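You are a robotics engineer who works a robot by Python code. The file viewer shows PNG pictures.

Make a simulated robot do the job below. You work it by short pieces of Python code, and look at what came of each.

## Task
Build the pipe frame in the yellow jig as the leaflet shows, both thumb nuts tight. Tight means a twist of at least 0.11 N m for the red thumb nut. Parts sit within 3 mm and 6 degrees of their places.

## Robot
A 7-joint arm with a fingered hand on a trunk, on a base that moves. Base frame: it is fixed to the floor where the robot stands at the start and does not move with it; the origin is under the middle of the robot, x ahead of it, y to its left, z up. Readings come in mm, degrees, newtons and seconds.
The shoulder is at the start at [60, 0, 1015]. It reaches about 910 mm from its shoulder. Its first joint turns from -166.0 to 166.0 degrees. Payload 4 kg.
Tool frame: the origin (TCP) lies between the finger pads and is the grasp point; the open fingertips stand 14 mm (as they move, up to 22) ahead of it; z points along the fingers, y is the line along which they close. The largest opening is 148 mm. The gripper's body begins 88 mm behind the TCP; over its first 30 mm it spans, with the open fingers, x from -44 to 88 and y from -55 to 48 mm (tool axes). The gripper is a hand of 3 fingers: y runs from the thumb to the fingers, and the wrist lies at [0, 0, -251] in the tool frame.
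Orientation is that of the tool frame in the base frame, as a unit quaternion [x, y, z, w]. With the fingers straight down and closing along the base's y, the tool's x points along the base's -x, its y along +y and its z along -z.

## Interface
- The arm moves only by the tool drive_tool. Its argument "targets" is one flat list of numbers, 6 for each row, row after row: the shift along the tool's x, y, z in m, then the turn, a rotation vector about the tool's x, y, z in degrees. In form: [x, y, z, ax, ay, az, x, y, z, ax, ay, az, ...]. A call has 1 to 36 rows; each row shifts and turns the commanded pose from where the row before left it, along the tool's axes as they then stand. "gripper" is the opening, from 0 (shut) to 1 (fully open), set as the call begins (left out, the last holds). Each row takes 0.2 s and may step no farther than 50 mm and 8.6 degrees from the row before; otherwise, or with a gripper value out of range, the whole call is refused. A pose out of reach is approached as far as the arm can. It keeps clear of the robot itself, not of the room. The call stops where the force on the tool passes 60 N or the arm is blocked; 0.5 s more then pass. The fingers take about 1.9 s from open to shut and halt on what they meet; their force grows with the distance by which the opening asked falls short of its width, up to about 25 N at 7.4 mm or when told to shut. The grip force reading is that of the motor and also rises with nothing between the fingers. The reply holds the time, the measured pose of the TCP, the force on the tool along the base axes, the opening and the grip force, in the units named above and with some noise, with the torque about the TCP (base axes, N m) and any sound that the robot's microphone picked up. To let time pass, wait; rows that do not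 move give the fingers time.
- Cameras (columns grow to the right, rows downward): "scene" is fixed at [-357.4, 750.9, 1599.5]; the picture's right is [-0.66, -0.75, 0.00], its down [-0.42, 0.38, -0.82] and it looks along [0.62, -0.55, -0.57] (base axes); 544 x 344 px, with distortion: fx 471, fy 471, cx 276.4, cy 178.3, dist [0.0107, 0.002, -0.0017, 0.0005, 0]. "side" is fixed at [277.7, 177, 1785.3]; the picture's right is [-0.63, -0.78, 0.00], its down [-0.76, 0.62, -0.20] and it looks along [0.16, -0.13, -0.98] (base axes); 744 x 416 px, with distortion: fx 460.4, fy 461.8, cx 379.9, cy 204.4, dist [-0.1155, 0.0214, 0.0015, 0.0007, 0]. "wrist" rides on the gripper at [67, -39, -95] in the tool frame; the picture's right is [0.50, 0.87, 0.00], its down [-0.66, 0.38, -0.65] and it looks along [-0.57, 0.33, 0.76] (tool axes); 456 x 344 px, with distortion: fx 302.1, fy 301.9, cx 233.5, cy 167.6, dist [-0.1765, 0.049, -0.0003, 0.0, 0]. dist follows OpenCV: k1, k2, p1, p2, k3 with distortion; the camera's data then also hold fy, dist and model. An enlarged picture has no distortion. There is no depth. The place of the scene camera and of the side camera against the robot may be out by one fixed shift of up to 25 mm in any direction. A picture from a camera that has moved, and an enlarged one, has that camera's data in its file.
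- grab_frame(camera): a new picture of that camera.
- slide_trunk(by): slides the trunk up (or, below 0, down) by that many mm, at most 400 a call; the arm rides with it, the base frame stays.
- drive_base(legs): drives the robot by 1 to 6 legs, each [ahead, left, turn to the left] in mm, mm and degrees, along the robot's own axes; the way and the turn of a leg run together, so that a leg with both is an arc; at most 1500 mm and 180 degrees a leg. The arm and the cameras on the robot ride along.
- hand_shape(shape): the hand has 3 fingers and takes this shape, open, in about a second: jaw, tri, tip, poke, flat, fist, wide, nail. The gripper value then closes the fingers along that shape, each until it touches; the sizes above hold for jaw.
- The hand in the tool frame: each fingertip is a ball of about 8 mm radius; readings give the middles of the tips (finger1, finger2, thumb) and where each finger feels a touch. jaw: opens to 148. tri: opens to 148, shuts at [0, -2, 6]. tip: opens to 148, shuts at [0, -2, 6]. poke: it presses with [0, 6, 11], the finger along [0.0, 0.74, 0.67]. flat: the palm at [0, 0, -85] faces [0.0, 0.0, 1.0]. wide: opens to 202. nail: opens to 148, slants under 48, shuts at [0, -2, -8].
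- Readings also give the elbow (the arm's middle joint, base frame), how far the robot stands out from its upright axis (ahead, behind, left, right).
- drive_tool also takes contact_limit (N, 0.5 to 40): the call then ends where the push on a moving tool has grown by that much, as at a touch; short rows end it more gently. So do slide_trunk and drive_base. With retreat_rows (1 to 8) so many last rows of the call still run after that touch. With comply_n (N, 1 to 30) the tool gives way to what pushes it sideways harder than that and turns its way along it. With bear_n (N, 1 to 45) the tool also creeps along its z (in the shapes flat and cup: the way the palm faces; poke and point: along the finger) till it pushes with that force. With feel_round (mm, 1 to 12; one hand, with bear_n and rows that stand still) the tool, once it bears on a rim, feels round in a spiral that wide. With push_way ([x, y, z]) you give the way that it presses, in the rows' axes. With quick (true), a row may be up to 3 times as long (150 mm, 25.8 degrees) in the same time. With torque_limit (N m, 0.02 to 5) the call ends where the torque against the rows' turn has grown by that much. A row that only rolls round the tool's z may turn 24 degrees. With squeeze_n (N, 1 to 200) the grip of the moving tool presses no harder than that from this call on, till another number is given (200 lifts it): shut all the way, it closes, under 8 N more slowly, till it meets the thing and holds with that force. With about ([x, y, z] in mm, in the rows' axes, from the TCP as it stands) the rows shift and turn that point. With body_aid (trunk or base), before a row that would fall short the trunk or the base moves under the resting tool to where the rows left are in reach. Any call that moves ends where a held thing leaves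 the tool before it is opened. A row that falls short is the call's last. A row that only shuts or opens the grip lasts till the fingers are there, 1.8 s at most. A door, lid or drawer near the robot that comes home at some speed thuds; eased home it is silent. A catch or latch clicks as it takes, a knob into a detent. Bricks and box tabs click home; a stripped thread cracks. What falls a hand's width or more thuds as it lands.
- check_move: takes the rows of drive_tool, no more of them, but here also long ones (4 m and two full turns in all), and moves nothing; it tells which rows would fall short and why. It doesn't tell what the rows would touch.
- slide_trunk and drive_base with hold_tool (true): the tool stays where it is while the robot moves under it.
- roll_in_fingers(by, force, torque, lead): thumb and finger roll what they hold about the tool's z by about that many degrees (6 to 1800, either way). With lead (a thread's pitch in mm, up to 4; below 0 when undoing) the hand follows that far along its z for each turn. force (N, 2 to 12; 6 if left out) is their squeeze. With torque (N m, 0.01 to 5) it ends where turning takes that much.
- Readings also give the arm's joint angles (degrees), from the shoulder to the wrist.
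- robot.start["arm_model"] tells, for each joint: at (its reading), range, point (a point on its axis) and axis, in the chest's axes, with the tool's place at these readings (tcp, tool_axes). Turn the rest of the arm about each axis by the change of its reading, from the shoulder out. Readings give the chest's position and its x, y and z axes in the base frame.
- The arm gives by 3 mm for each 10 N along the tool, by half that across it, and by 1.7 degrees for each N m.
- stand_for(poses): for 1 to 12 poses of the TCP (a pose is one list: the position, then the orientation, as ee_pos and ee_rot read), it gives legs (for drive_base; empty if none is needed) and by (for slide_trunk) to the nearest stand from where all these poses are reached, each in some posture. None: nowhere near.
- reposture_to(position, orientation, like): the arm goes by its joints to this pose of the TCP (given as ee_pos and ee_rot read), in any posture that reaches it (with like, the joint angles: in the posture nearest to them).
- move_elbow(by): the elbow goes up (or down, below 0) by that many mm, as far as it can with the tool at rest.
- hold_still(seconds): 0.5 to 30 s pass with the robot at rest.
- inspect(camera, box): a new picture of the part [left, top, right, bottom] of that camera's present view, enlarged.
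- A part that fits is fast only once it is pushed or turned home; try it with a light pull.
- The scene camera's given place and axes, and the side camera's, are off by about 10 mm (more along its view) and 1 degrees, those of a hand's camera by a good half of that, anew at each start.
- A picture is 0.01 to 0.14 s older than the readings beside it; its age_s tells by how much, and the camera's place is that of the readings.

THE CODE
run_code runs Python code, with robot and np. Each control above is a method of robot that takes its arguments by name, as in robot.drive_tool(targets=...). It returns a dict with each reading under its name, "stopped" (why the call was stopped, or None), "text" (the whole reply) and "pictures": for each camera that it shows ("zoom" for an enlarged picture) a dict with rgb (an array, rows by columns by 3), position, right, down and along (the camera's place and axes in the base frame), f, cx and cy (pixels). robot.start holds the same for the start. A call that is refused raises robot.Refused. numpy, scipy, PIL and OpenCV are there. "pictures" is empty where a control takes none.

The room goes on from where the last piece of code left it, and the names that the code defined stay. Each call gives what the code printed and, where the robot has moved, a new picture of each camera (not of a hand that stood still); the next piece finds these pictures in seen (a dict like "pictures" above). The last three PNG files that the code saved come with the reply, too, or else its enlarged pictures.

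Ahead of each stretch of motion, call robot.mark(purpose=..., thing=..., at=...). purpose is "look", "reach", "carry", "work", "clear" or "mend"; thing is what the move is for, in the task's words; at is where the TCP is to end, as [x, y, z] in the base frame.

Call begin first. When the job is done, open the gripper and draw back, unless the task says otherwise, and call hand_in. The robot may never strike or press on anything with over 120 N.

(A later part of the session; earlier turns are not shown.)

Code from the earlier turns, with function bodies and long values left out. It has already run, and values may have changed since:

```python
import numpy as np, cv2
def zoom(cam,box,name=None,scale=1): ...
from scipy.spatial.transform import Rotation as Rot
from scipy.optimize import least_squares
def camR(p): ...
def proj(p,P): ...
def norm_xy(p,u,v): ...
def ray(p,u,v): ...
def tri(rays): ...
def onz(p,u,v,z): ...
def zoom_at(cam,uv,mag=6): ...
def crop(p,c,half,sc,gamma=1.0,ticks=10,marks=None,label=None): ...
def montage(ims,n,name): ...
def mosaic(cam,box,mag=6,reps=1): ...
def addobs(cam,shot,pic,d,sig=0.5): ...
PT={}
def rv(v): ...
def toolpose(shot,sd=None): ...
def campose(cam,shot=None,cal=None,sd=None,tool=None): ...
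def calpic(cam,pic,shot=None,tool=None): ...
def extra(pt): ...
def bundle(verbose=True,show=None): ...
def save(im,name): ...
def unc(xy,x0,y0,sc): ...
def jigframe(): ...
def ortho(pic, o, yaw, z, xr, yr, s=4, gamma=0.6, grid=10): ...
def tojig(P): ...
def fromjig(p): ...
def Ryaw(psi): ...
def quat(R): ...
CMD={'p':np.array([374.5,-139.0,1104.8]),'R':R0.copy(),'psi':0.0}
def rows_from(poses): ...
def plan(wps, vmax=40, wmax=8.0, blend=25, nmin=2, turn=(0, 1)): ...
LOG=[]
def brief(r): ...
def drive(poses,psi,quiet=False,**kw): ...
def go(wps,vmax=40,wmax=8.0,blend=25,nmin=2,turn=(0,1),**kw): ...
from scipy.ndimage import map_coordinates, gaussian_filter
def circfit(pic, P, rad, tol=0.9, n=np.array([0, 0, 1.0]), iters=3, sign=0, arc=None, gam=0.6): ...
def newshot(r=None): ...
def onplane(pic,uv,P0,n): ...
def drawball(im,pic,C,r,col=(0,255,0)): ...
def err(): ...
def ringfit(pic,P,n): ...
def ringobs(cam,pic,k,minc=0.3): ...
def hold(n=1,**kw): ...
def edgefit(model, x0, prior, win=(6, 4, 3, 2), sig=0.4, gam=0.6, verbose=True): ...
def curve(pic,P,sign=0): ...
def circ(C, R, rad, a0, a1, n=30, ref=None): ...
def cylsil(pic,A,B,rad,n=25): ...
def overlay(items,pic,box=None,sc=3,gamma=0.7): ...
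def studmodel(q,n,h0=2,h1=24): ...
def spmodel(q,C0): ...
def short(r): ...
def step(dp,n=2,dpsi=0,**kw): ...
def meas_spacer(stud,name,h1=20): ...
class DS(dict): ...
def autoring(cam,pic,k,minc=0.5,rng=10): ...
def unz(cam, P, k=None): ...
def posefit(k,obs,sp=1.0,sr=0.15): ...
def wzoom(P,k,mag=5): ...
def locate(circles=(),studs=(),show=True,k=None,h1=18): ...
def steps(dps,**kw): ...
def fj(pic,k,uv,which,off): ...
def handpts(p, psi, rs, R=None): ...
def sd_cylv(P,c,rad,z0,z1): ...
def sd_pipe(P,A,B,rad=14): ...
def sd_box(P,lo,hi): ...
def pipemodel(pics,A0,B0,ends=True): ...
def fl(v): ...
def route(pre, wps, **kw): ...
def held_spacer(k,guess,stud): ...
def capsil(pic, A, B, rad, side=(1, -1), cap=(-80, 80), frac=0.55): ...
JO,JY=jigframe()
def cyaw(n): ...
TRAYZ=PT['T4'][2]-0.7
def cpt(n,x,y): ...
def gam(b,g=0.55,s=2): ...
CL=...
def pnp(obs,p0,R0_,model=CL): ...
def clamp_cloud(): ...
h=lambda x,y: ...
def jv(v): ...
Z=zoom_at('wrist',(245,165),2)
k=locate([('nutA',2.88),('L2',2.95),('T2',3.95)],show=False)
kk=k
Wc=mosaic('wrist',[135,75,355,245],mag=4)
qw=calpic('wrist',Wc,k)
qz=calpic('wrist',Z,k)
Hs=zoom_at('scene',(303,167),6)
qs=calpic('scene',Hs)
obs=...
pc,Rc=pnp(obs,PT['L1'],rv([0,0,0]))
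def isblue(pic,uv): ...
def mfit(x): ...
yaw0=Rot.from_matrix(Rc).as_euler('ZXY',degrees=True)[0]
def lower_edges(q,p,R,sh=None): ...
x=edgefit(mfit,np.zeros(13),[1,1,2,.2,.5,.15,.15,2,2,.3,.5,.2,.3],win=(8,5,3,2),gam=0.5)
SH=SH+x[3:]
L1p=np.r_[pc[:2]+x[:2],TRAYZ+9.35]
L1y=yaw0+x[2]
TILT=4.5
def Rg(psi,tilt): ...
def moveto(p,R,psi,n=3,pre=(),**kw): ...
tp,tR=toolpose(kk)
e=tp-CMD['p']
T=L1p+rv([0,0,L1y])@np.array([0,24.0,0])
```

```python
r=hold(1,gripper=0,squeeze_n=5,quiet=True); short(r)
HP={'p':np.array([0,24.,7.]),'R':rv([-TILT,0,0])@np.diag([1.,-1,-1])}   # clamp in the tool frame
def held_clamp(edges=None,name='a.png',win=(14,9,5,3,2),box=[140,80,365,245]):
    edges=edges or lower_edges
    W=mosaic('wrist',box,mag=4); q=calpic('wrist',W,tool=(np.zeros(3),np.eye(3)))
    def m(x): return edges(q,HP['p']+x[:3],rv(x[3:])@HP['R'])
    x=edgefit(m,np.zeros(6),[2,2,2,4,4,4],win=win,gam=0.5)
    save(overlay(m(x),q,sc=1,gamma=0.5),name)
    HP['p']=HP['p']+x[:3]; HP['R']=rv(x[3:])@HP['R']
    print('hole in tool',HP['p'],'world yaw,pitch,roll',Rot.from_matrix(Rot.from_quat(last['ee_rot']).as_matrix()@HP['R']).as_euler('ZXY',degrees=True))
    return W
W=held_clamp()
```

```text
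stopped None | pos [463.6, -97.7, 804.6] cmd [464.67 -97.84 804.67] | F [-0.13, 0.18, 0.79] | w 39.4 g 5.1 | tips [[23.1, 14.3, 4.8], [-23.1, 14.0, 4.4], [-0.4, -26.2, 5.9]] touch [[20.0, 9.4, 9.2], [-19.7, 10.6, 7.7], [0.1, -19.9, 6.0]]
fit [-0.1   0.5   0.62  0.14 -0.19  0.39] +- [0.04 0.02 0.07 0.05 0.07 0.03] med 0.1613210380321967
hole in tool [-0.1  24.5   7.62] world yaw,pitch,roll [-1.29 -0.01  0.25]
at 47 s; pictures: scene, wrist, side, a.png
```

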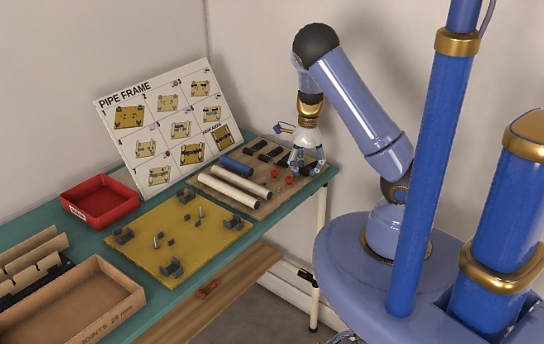

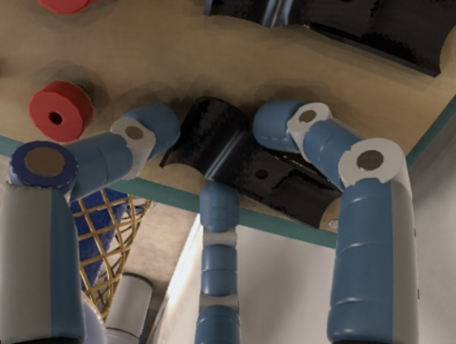

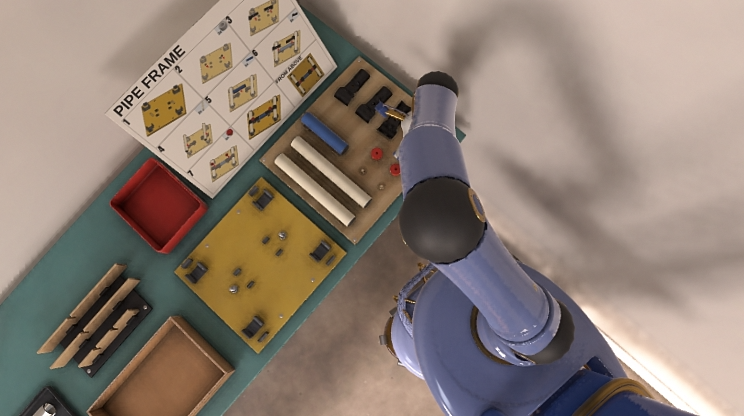

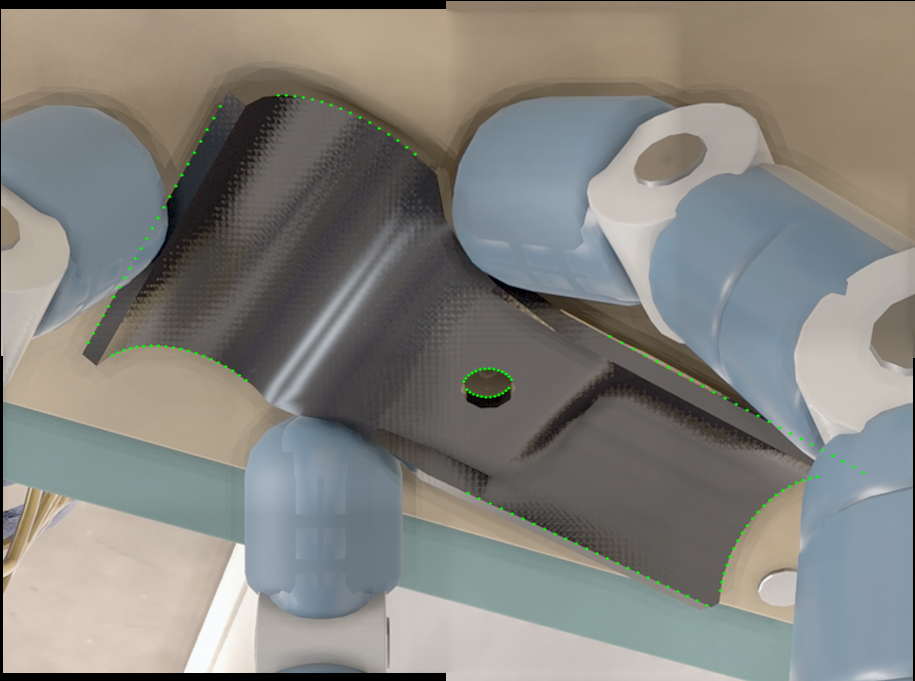

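```python
robot.mark(purpose='carry',thing='first lower clamp half onto the left stud',at=fl(fromjig([0,75.8+24.5,18.5])))
r=steps([[0,0,2],[0,0,3],[0,0,3]])
W=held_clamp()
save(gam(zoom_at('scene',(303,167),6)['rgb']),'b.png')
```

```text
stopped stopped in row 3: the held thing left the tool; the commanded pose is now the measured one | pos [466.5, -95.9, 812.3] cmd [464.67 -97.84 812.67] | F [0.5, 0.1, -0.2] | w 32.4 g 4.8 | tips [[19.2, 11.4, 4.3], [-18.1, 9.9, 4.1], [0.2, -20.4, 4.3]] touch [[15.7, 12.9, 13.8], [-13.8, 13.1, 13.2], None]
   > stopped in row 3: the held thing left the tool; the commanded pose is now the measured one
fit [-1.61  0.42  2.41 -0.31  3.5  -1.12] +- [0.11 0.04 0.16 0.12 0.15 0.05] med 0.0
hole in tool [-1.71 24.92 10.03] world yaw,pitch,roll [-0.45 -0.32 -3.32]
at 53 s; pictures: scene, wrist, side, a.png, b.png
```

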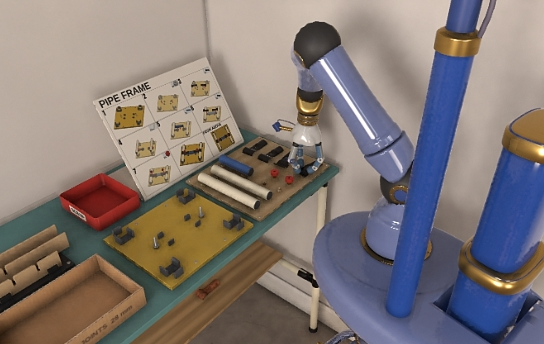

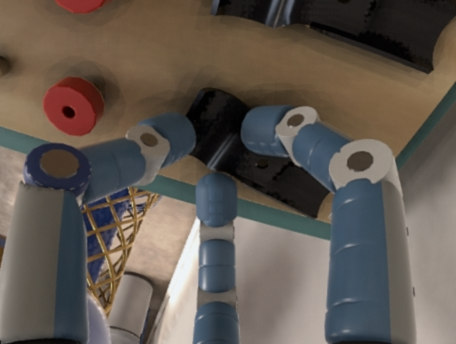

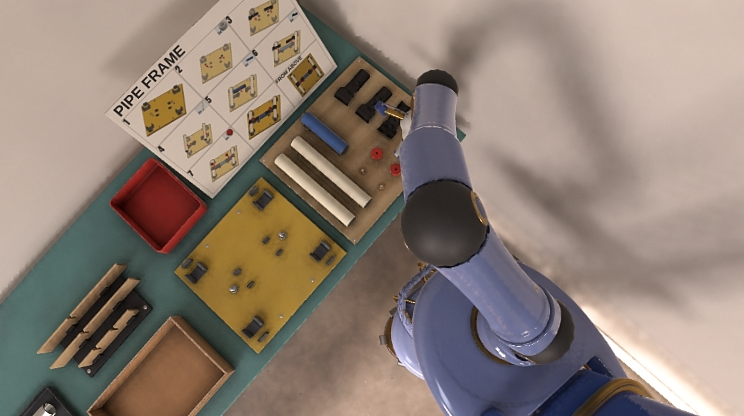

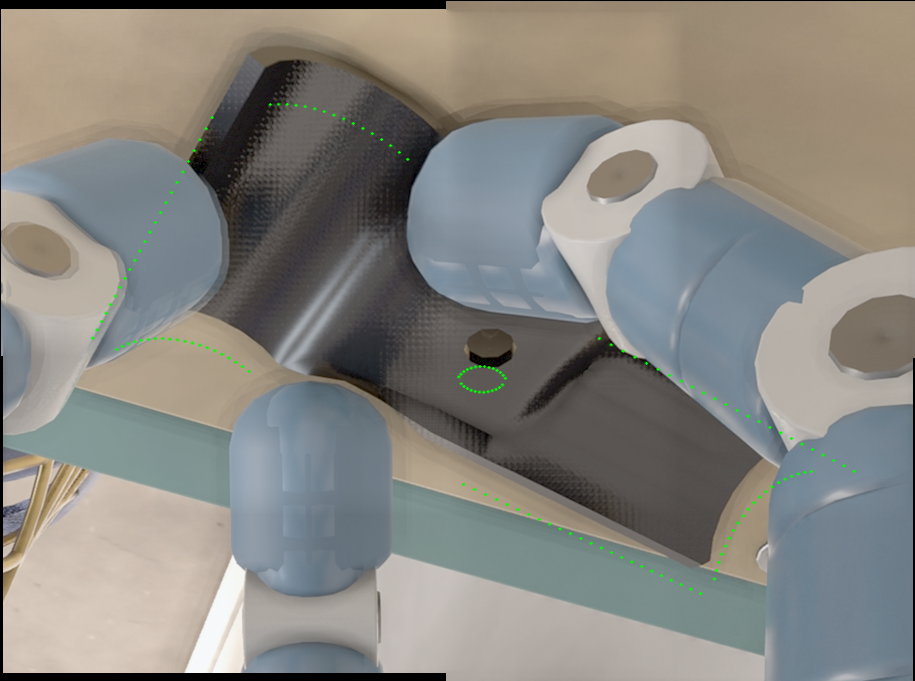

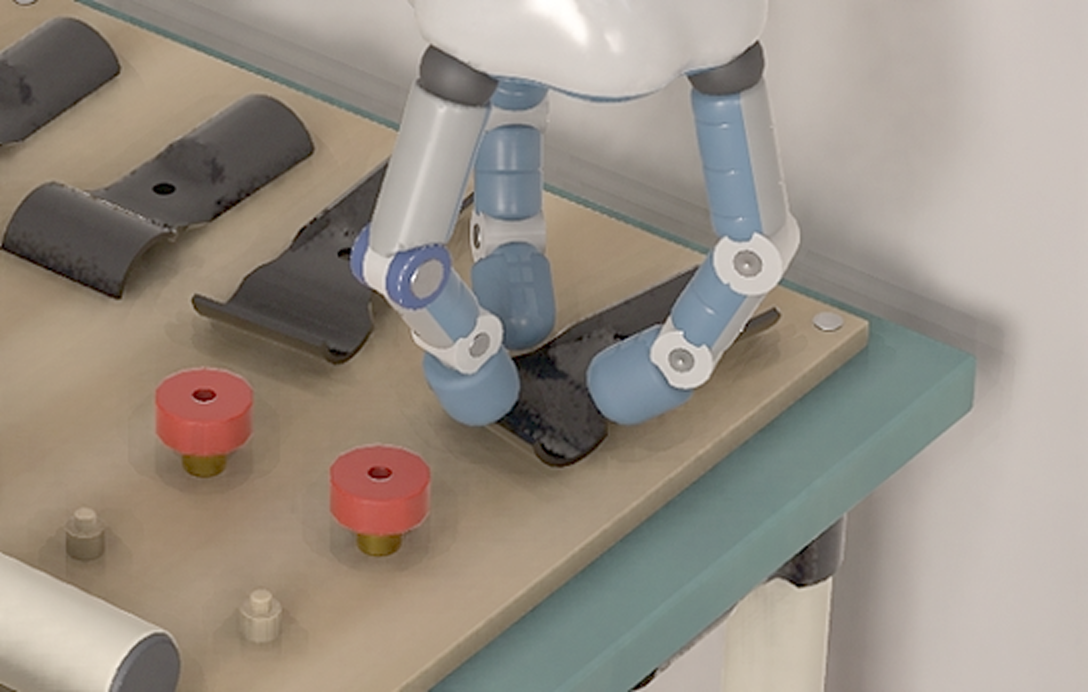

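```python
def sync():
    R=Rot.from_quat(last['ee_rot']).as_matrix(); CMD['p']=np.array(last['ee_pos'],float); CMD['R']=R
    x=R[:,0]; psi=np.degrees(np.arctan2(-x[1],-x[0])); CMD['psi']=psi+360*round((CMD['psi']-psi)/360)
sync(); print(CMD)
k=locate([('nutA',2.88),('L2',2.95),('nutB',2.88)],show=False)
W=mosaic('wrist',[140,75,365,245],mag=4); qw=calpic('wrist',W,k)
def mfit(x): return lower_edges(qw,np.r_[L1p[:2]+x[:2],TRAYZ+9.35],rv([0,0,L1y+x[2]]))
x=edgefit(mfit,np.zeros(3),[2,2,3],win=(20,12,8,5,3,2),gam=0.5); save(overlay(mfit(x),qw,sc=1,gamma=0.5),'a.png')
L1p=np.r_[L1p[:2]+x[:2],TRAYZ+9.35]; L1y+=x[2]; print(L1p,tojig(L1p),L1y)
```

```text
{'p': array([466.5, -95.9, 812.3]), 'R': array([[ 1.  , -0.02,  0.  ],
       [-0.02, -1.  ,  0.08],
       [-0.  , -0.08, -1.  ]]), 'psi': np.float64(-180.91630485439103)}
pose [465.82 -96.33 812.01] d [-0.68 -0.43 -0.29  0.02 -0.04  0.01] +- [0.73 0.73 0.56] max res 0.7 vis-cmd [-0.68 -0.43 -0.29]
pose [465.55 -96.1  812.2 ] d [-0.95 -0.2  -0.1   0.02 -0.03  0.01] +- [0.23 0.1  0.29] max res 1.0 vis-cmd [-0.95 -0.2  -0.1 ]
fit [ 1.01  1.91 -0.7 ] +- [0.01 0.02 0.02] med 0.13874799091179352
[ 465.79 -120.06  795.49] [ -94.21 -434.79    7.13] -1.8301338862503824
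at 59 s; pictures: a.png
```

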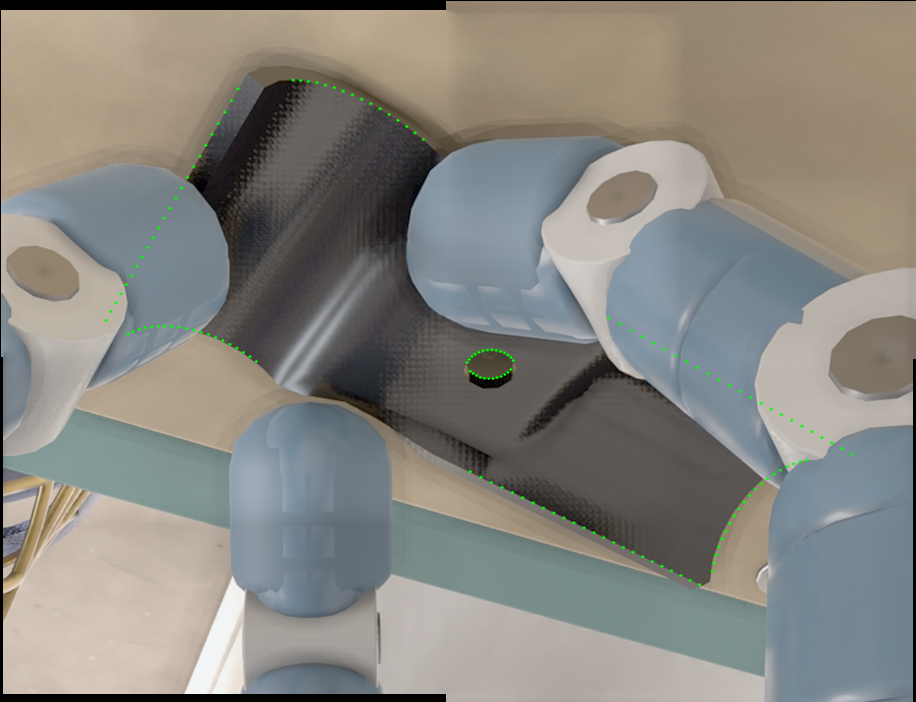

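```python
def plan(wps,vmax=40,wmax=8.0,blend=25,nmin=2,turn=(0,1)):
    P=[CMD['p']]+[np.array(w,float) for w in wps[:-1]]+[np.array(wps[-1][0],float)]; psi1=wps[-1][1]; psi0=CMD['psi']
    t1=wps[-1][2] if len(wps[-1])>2 else 0
    q0=Rot.from_matrix(Ryaw(psi0).T@CMD['R']).as_rotvec(); q1=np.radians([t1,0,0] if np.isscalar(t1) else t1)
    pts=[P[0]]
    for i in range(1,len(P)-1):
        a,b,c=P[i-1],P[i],P[i+1]; la,lc=np.linalg.norm(a-b),np.linalg.norm(c-b)
        A=b+(a-b)*min(blend,la*(0.5 if i>1 else 0.9))/la; Cc=b+(c-b)*min(blend,lc*(0.5 if i<len(P)-2 else 0.8))/lc
        for t in np.linspace(0,1,12): pts.append((1-t)**2*A+2*t*(1-t)*b+t*t*Cc)
    pts.append(P[-1]); pts=np.array(pts); s=np.r_[0,np.cumsum(np.linalg.norm(np.diff(pts,axis=0),axis=1))]; L=max(s[-1],1e-9)
    u=np.linspace(0,1,2001); w=np.clip((u-turn[0])/(turn[1]-turn[0]),0,1); ps=psi0+(psi1-psi0)*w
    cost=np.r_[0,np.cumsum(np.maximum(np.diff(u)*L/vmax,np.abs(np.diff(ps))/wmax))]; T=max(cost[-1],1e-9)
    for n in range(nmin,200):
        v=np.minimum(1,np.minimum(np.arange(n)+1,n-np.arange(n))/3.0)
        if v.sum()>=T: break
    cs=np.cumsum(v)/v.sum()*T; uu=np.interp(cs,cost,u) if cost[-1]>1e-9 else np.linspace(0,1,n+1)[1:]
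    poses=[(np.array([np.interp(x*L,s,pts[:,k]) for k in range(3)]),Ryaw(np.interp(x,u,ps))@Rot.from_rotvec(q0+(q1-q0)*np.interp(x,u,w)).as_matrix()) for x in uu]
    return poses,psi1
def drive(poses,psi,quiet=False,**kw):
    r=robot.drive_tool(targets=rows_from(poses),**kw)
    CMD.update(p=poses[-1][0].copy(),R=poses[-1][1].copy(),psi=psi); LOG.append(r); globals()['last']=r
    if r['stopped']: sync()
    if not quiet: print(r['text'])
    return r
TILT=4.7
def gpose(hole,yaw,Y=-17.8,h=18.9): T=hole+rv([0,0,yaw])@np.array([0,Y,0]); T[2]=TRAYZ+h; return T
T=gpose(L1p,L1y); print(T,tojig(T))
robot.mark(purpose='mend',thing='first lower clamp half: grip it anew at the neck',at=fl(T))
p0=CMD['p'].copy()
r=route([[0,0,6]],[np.r_[p0[:2],840],np.r_[T[:2],840],(T+[0,0,16],L1y,TILT)],blend=14,turn=(0.16,0.95),wmax=8.3,gripper=50/148)
```

```text
[ 465.22 -137.85  805.04] [ -97.9  -452.2    16.68]
25 rows
stopped None | pos [464.5, -138.9, 820.1] cmd [ 465.22 -137.85  821.04] | F [0.7, 0.5, 0.4] | w 49.3 g 0.1 | tips [[29.6, 16.4, 6.3], [-29.7, 15.8, 5.6], [-0.7, -32.7, 6.1]] touch None
joints [5.2, 28.1, -13.5, 113.1, 2.9, 38.1, -107.9]
at 65 s; pictures: scene, wrist, side
```

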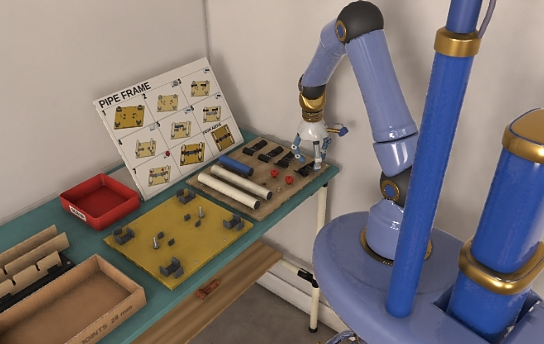

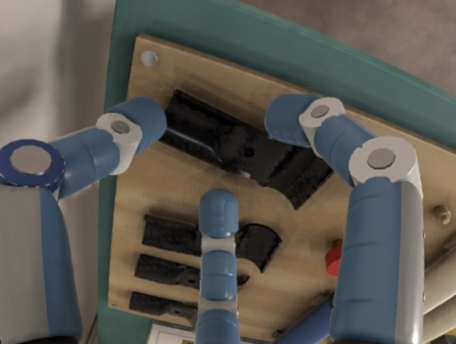

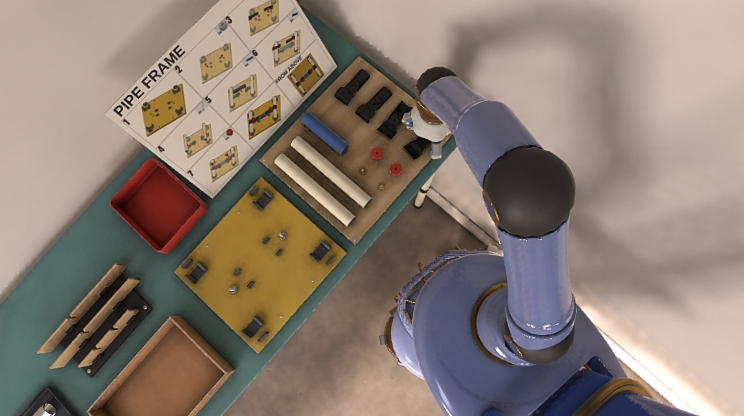

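```python
k=locate([('T2',3.95),('T1',3.95),('U2',2.95)])
W=mosaic('wrist',[150,75,350,225],mag=4); qw=calpic('wrist',W,k)
def mfit(x): return lower_edges(qw,np.r_[L1p[:2]+x[:2],TRAYZ+9.35],rv([0,0,L1y+x[2]]))
x=edgefit(mfit,np.zeros(3),[2,2,3],win=(10,8,5,3,2),gam=0.5); save(overlay(mfit(x),qw,sc=2,gamma=0.5),'a.png')
tp,tR=toolpose(k); print('target-tool',gpose(L1p+[x[0],x[1],0],L1y+x[2])-tp,'rot err',np.degrees(Rot.from_matrix(tR@Rg(L1y,TILT).T).as_rotvec()))
```

```text
pose [ 464.27 -138.96  819.88] d [-0.23 -0.06 -0.22  0.   -0.02  0.  ] +- [0.7  0.72 0.56] max res 0.2 vis-cmd [-0.95 -1.11 -1.17]
pose [ 464.1  -138.32  820.36] d [-0.4   0.58  0.26  0.02 -0.15  0.02] +- [0.17 0.11 0.28] max res 1.0 vis-cmd [-1.12 -0.47 -0.68]
fit [-0.35 -0.55  0.58] +- [0.02 0.03 0.04] med 0.09226429070798747
target-tool [  0.95  -0.09 -15.32] rot err [-0.09 -0.21  0.37]
at 65 s; pictures: loc.png, a.png
```

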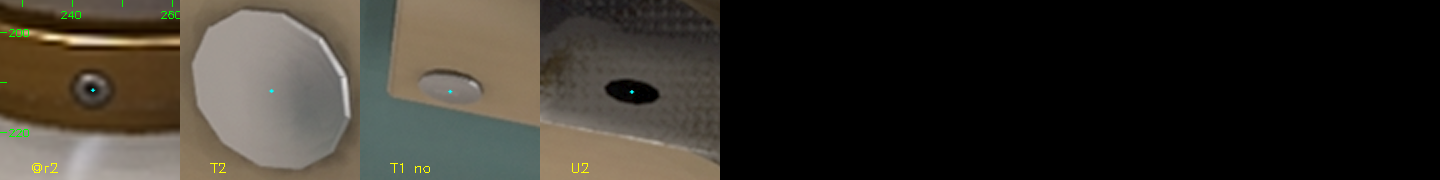

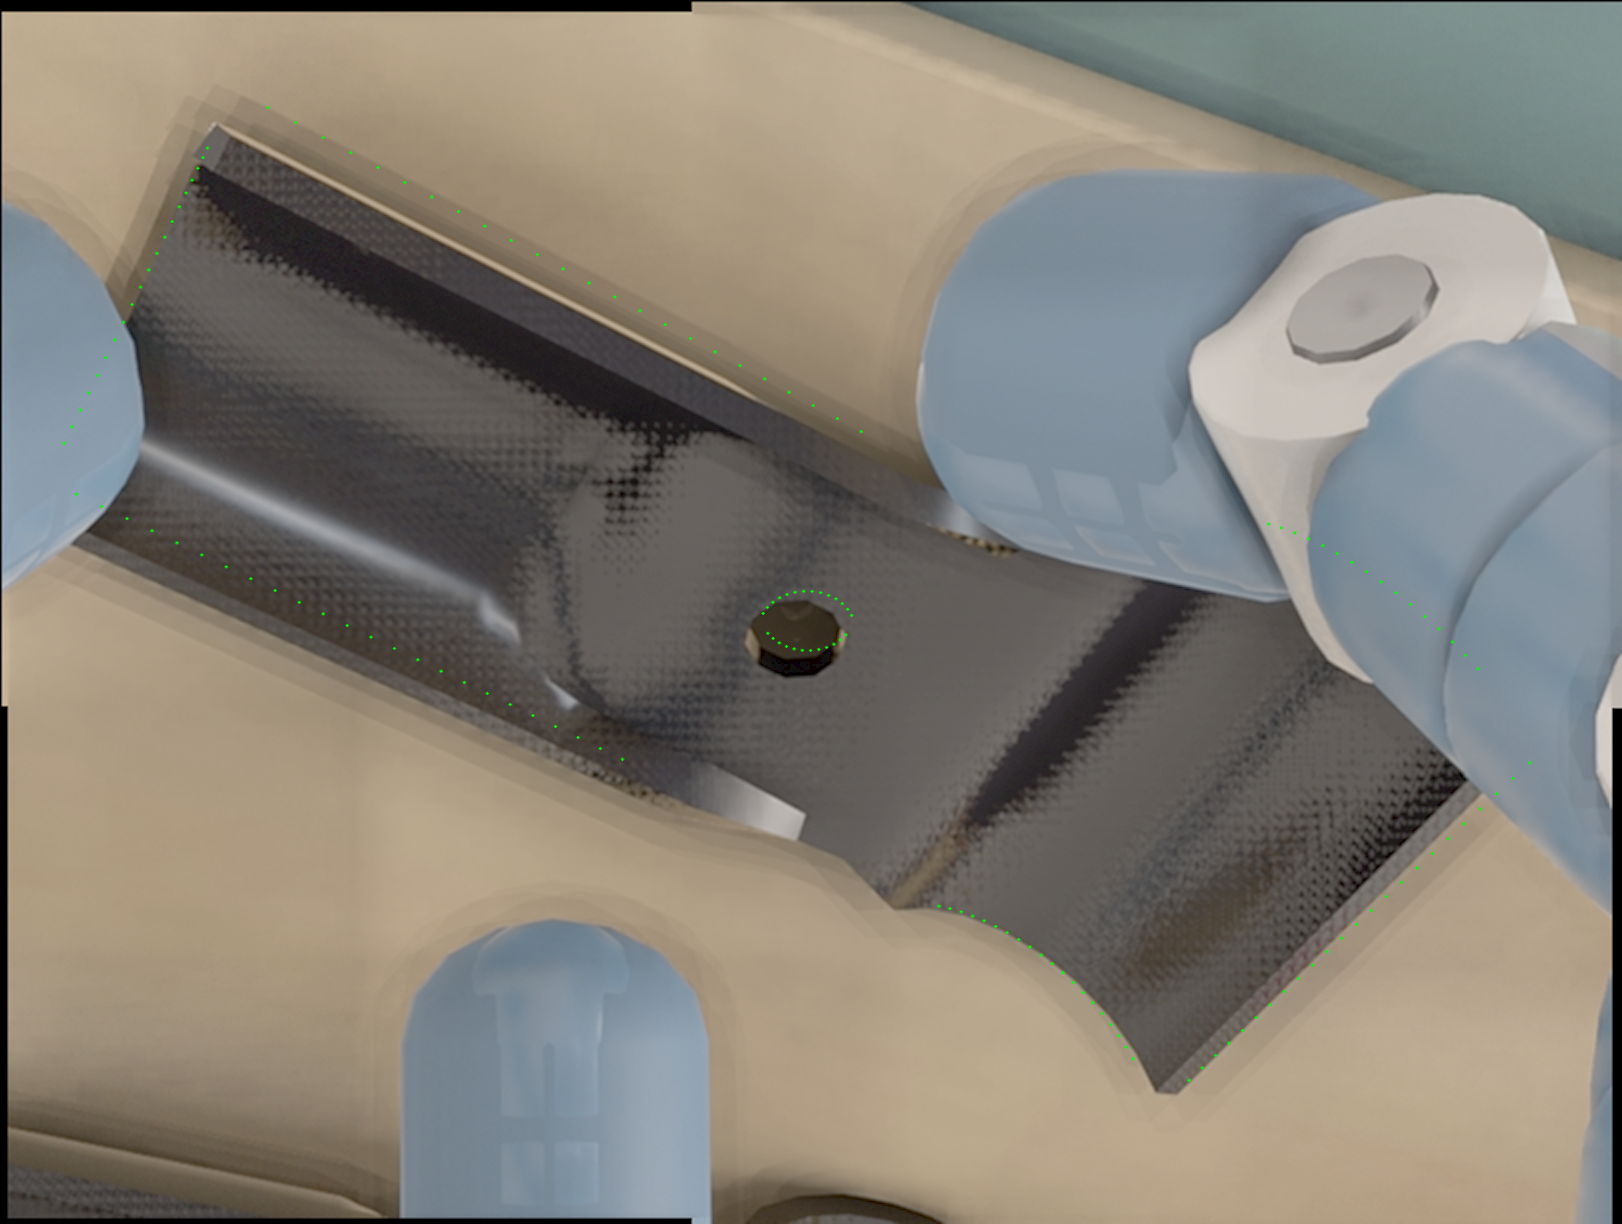

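```python
CL.update(df=(19.85,44.55,2.5),dn=(-19.85,44.55,2.5),sf=(15.78,-47.0,2.6),sn=(-15.78,-47.0,2.6))
def flatpnp(obs,p0,y0):
    s=least_squares(lambda x:np.concatenate([(proj(q,p0+[x[0],x[1],0]+rv([0,0,y0+x[2]])@np.array(CL[n],float))[0]-uv)/s for q,n,uv,s in obs]),np.zeros(3),loss='soft_l1'); print(s.x,s.fun.round(1)); return p0+[s.x[0],s.x[1],0],y0+s.x[2]
L1p,L1y=flatpnp([(qw,'sn',h(216,123),1),(qw,'df',h(1175,1093),1),(qw,'h',h(796,638),1)],L1p,L1y)
x=edgefit(mfit,np.zeros(3),[2,2,3],win=(5,3,2),gam=0.5); save(overlay(mfit(x),qw,sc=1,gamma=0.5),'a.png')
L1p=L1p+[x[0],x[1],0]; L1y+=x[2]; print(L1p,L1y)
print('target-tool',gpose(L1p,L1y)-tp,'rot err',np.degrees(Rot.from_matrix(tR@Rg(L1y,TILT).T).as_rotvec()))
```

```text
[ 0.7  -0.65  1.92] [-1.3 -2.7  0.6  2.1  0.5  1.6]
fit [ 0.03 -0.27  0.48] +- [0.01 0.01 0.03] med 0.20053595819386838
[ 466.52 -120.98  795.49] 0.5719865529904924
target-tool [  2.6   -0.46 -15.32] rot err [-0.09 -0.22 -2.04]
at 65 s; pictures: a.png
```

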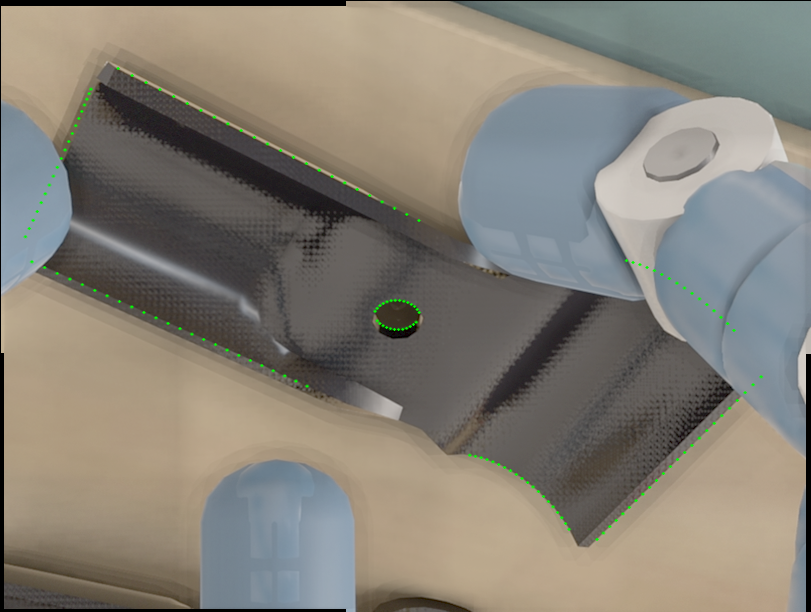

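```python
e=tp-CMD['p']
r=moveto(gpose(L1p,L1y)-0.6*e,Rg(L1y-0.2,TILT),L1y-0.2,n=5,contact_limit=2.5)
HP={'p':np.array([0,18.6,7.8]),'R':rv([-TILT,0,0])@np.diag([-1.,1,-1])}
W=held_clamp(box=[140,85,365,245])
save(gam(zoom_at('scene',(312,160),6)['rgb']),'b.png')
```

```text
stopped None | pos [466.9, -139.3, 805.1] cmd [ 467.37 -138.5   805.45] | F [0.0, 0.2, 0.0] | w 49.4 g 0.0 | tips [[29.6, 16.4, 6.3], [-29.7, 15.8, 5.6], [-0.7, -32.7, 6.1]] touch None
fit [-0.34  0.57 -0.02  3.02 -1.13  1.23] +- [0.05 0.03 0.06 0.08 0.07 0.05] med 0.11346025492687956
hole in tool [-0.34 19.17  7.78] world yaw,pitch,roll [-0.94 -3.01 -1.24]
at 66 s; pictures: scene, wrist, side, a.png, b.png
```

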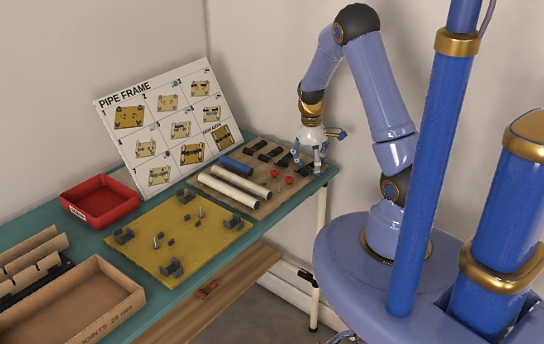

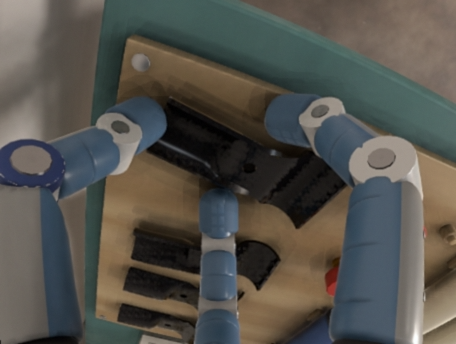

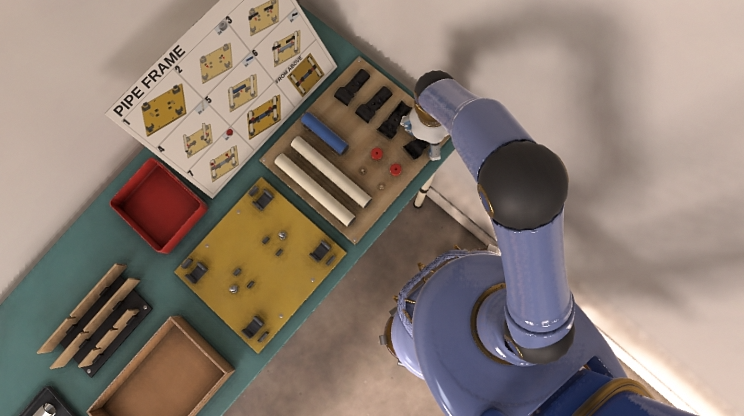

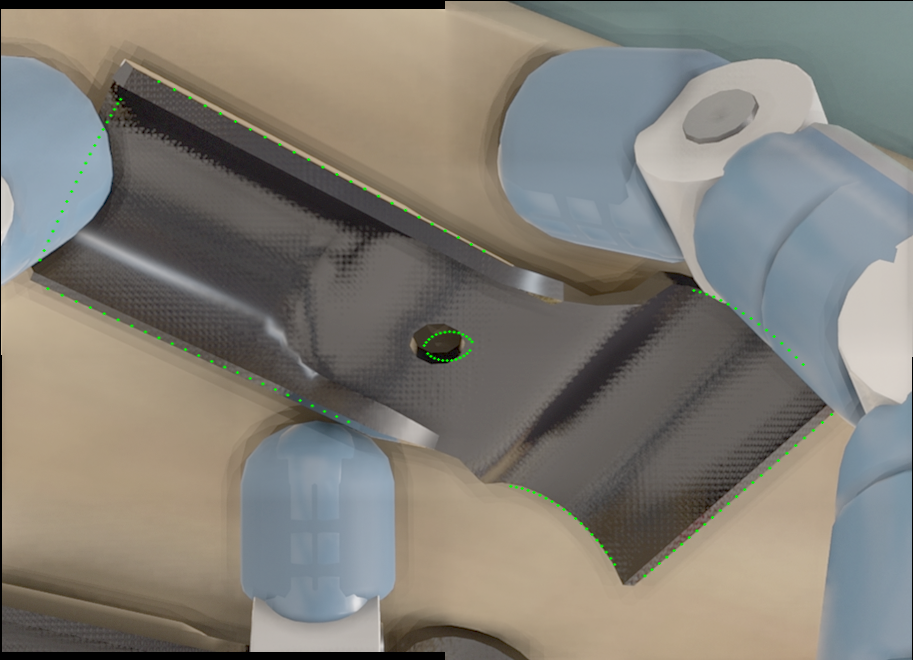

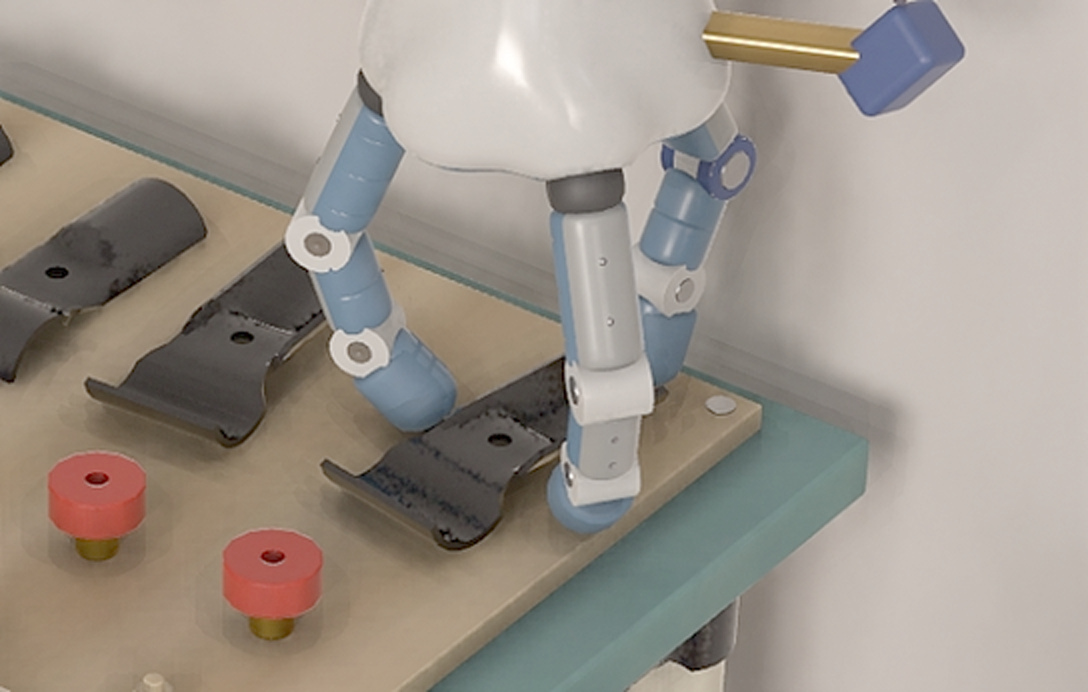

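```python
def hidden(q,P,tips=None):
    # points (camera's frame of reference given by q, tool at q['tool']) hidden by a finger
    tp,tR=q['tool']; tips=tips or last['fingertips']; rs=[np.hypot(t[0],t[1])+2.5 for t in tips]
    Hh=np.vstack([np.array([a+(b-a)*t for a,b in zip(h_[:-1],h_[1:]) for t in (0,.5)]) for h_ in handpts(tp,0,rs,tR)])
    o=q['position']; D=P-o; L=np.linalg.norm(D,axis=1); D=D/L[:,None]; t=(Hh-o)@D.T
    dist=np.sqrt(np.maximum(((Hh-o)**2).sum(1)[:,None]-t*t,0)); return ((dist<12)&(t<L[None,:]+4)).any(0)
def ocurve(q,P,out,vis=None):
    c=curve(q,P); d=proj(q,P+0.3*out)-c[1]; s=np.sign((d*c[2]).sum(1).sum()); m=np.ones(len(P),bool) if vis is None else vis
    return (q,c[1][m],c[2][m]*s,1)
def lower_curves(o):
    za,ys,Ro,Ri,al,ar,hw,ye,hr,th=SH; al=np.radians(al); ar=np.radians(ar); L=[]; sx=1 if o[0]>0 else -1
    X=np.linspace(-hw+1.5,hw-1.5,24); L.append((np.c_[X,X*0+ys+Ro*np.sin(al),X*0+za-Ro*np.cos(al)],[0,1,0]))
    Y=np.linspace(ye+2,-8,24)
    for s in (1,-1): L.append((np.c_[Y*0+s*Ro*np.sin(ar),Y,Y*0+za-Ro*np.cos(ar)],[s,0,0]))
    a=np.radians(np.linspace(-20,62,24)); L.append((np.c_[a*0-sx*hw,ys+Ri*np.sin(a),za-Ri*np.cos(a)],[-sx,0,0]))
    a=np.radians(np.linspace(-25,40,14)); L.append((np.c_[a*0+sx*hw,ys+Ri*np.sin(a),za-Ri*np.cos(a)],[sx,0,0]))
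    a=np.radians(np.linspace(0,350,36)); L.append((np.c_[hr*np.cos(a),hr*np.sin(a),a*0],np.c_[np.cos(a),np.sin(a),a*0]))
    return L
def fit_part(q,p,R,curves,prior=(2,2,2,4,4,4),win=(14,9,5,3,2),name='a.png',sc=1,flat=False):
    L=curves(R.T@(q['position']-p)); vis=[~hidden(q,p+l@R.T) if 'tool' in q else np.ones(len(l),bool) for l,_ in L]
    def m(x):
        Rx=rv(x[3:])@R; return [ocurve(q,p+x[:3]+l@Rx.T,np.array(o_,float)@Rx.T,v) for (l,o_),v in zip(L,vis) if v.sum()>2]
    x=edgefit(m,np.zeros(6),prior,win=win,gam=0.5)
    if name: save(overlay(m(x),q,sc=sc,gamma=0.5),name)
    return p+x[:3],rv(x[3:])@R
def held_clamp(curves=None,name='a.png',win=(18,12,8,5,3,2),box=[140,85,365,245],W=None,prior=(2,2,2,4,4,4)):
    W=W or mosaic('wrist',box,mag=4); tool=(np.zeros(3),np.eye(3)); q=calpic('wrist',W,tool=tool); q['tool']=tool
    HP['p'],HP['R']=fit_part(q,HP['p'],HP['R'],curves or lower_curves,win=win,name=name,prior=prior)
    print('hole in tool',HP['p'],'world yaw,pitch,roll',Rot.from_matrix(Rot.from_quat(last['ee_rot']).as_matrix()@HP['R']).as_euler('ZXY',degrees=True))
    return W
HP={'p':np.array([0,18.3,7.8]),'R':rv([-TILT,0,0])@np.diag([-1.,1,-1])}
held_clamp(W=W,name='b.png')
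r=hold(1,gripper=0,squeeze_n=5,quiet=True); short(r)
W=held_clamp()
```

```text
fit [-1.19 -0.2   1.69 -0.97 -0.05 -0.65] +- [0.09 0.08 0.13 0.07 0.1  0.05] med 0.15570909777624237
hole in tool [-1.19 18.1   9.49] world yaw,pitch,roll [0.88 0.97 0.01]
stopped None | pos [465.9, -138.3, 805.7] cmd [ 467.37 -138.5   805.45] | F [0.11, -0.06, 0.44] | w 15.0 g 3.9 | tips [[22.6, 13.0, 5.9], [-23.2, 14.4, 6.0], [0.5, -7.2, 6.6]] touch [[14.8, 12.3, 5.5], [-15.6, 13.2, 5.0], [2.1, -8.2, 15.3]]
fit [-0.14  0.18  1.29 -0.52 -0.34  0.05] +- [0.13 0.1  0.19 0.11 0.12 0.06] med 0.19433453952081536
hole in tool [-1.33 18.28 10.78] world yaw,pitch,roll [ 0.88  1.37 -0.46]
at 68 s; pictures: scene, wrist, side, b.png, a.png
```

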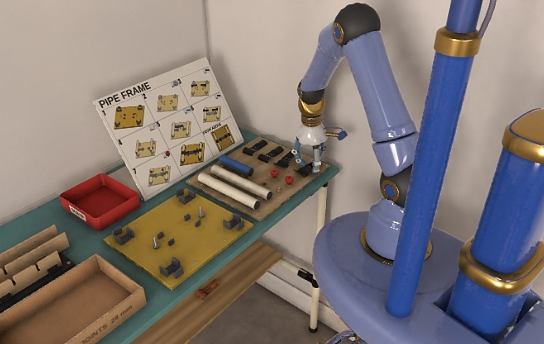

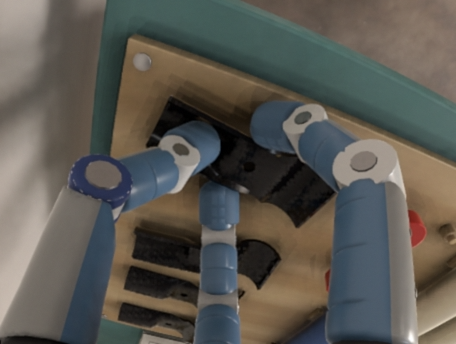

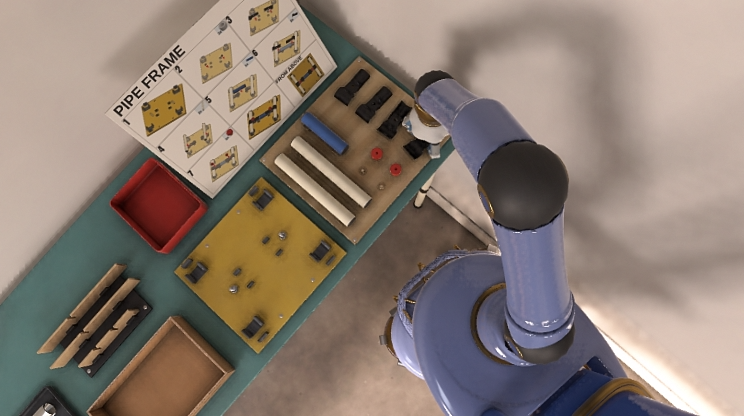

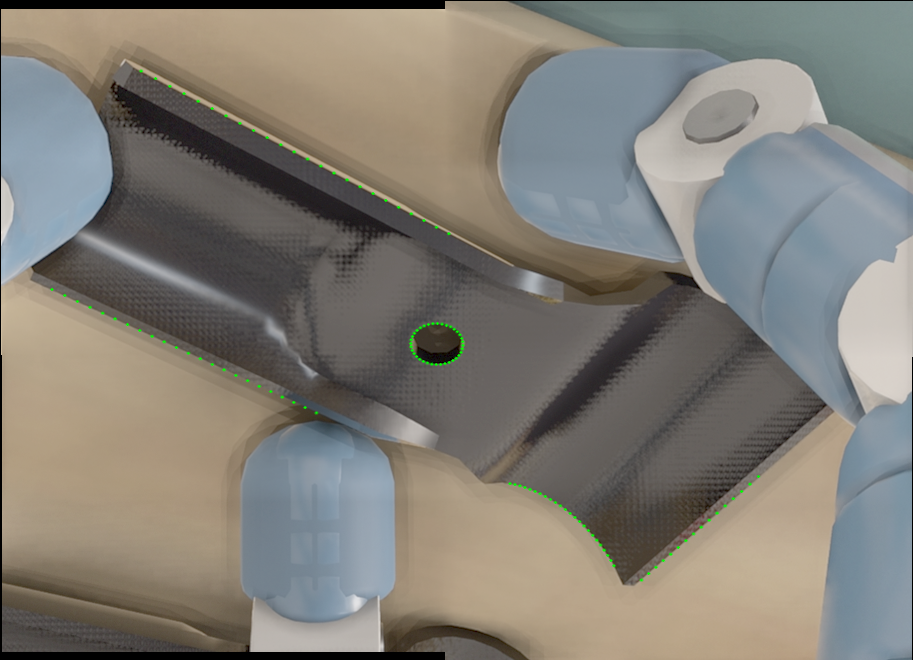

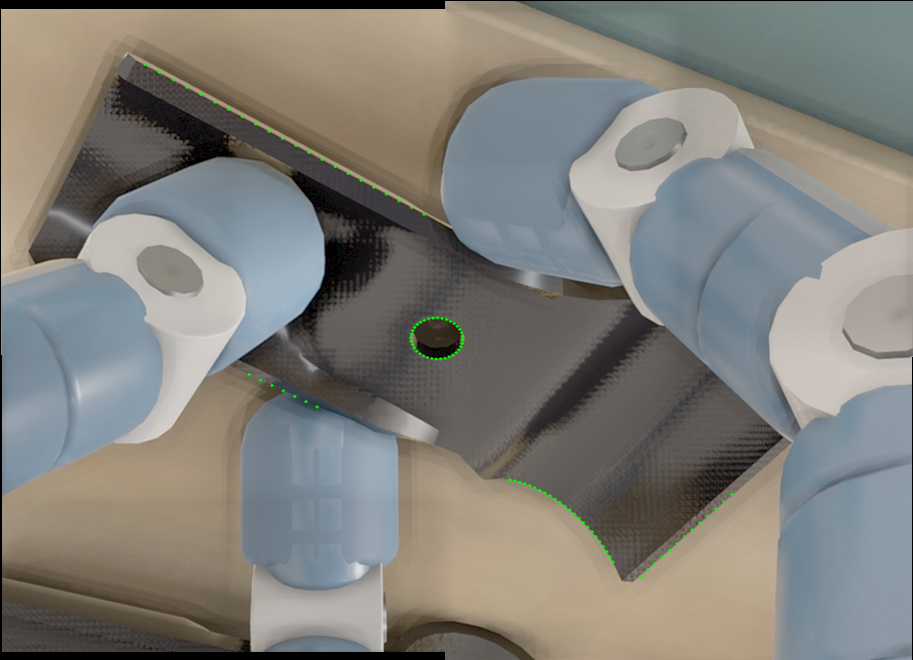

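```python
robot.mark(purpose='carry',thing='first lower clamp half onto the left stud',at=fl(fromjig([0,75.8-18,19])))
r=steps([[0,0,0],[0,0,0],[0,0,2],[0,0,3],[0,0,3]])
W=held_clamp()
save(gam(zoom_at('scene',(312,160),6)['rgb']),'b.png')
```

```text
stopped None | pos [467.1, -139.5, 813.5] cmd [ 467.37 -138.5   813.45] | F [-0.1, -0.5, -0.6] | w 16.0 g 5.0 | tips [[20.5, 9.5, 4.8], [-21.2, 10.2, 4.8], [-0.5, -2.8, 3.0]] touch [[15.2, 10.0, 3.0], [-16.2, 10.4, 2.6], [1.7, 1.5, 9.2]]
fit [-0.54 -2.99 -1.24  3.   -1.3   1.15] +- [0.28 0.2  0.4  0.26 0.27 0.11] med 0.23860371861376206
hole in tool [-1.87 15.3   9.54] world yaw,pitch,roll [-0.17 -1.63 -1.73]
at 69 s; pictures: scene, wrist, side, a.png, b.png
```

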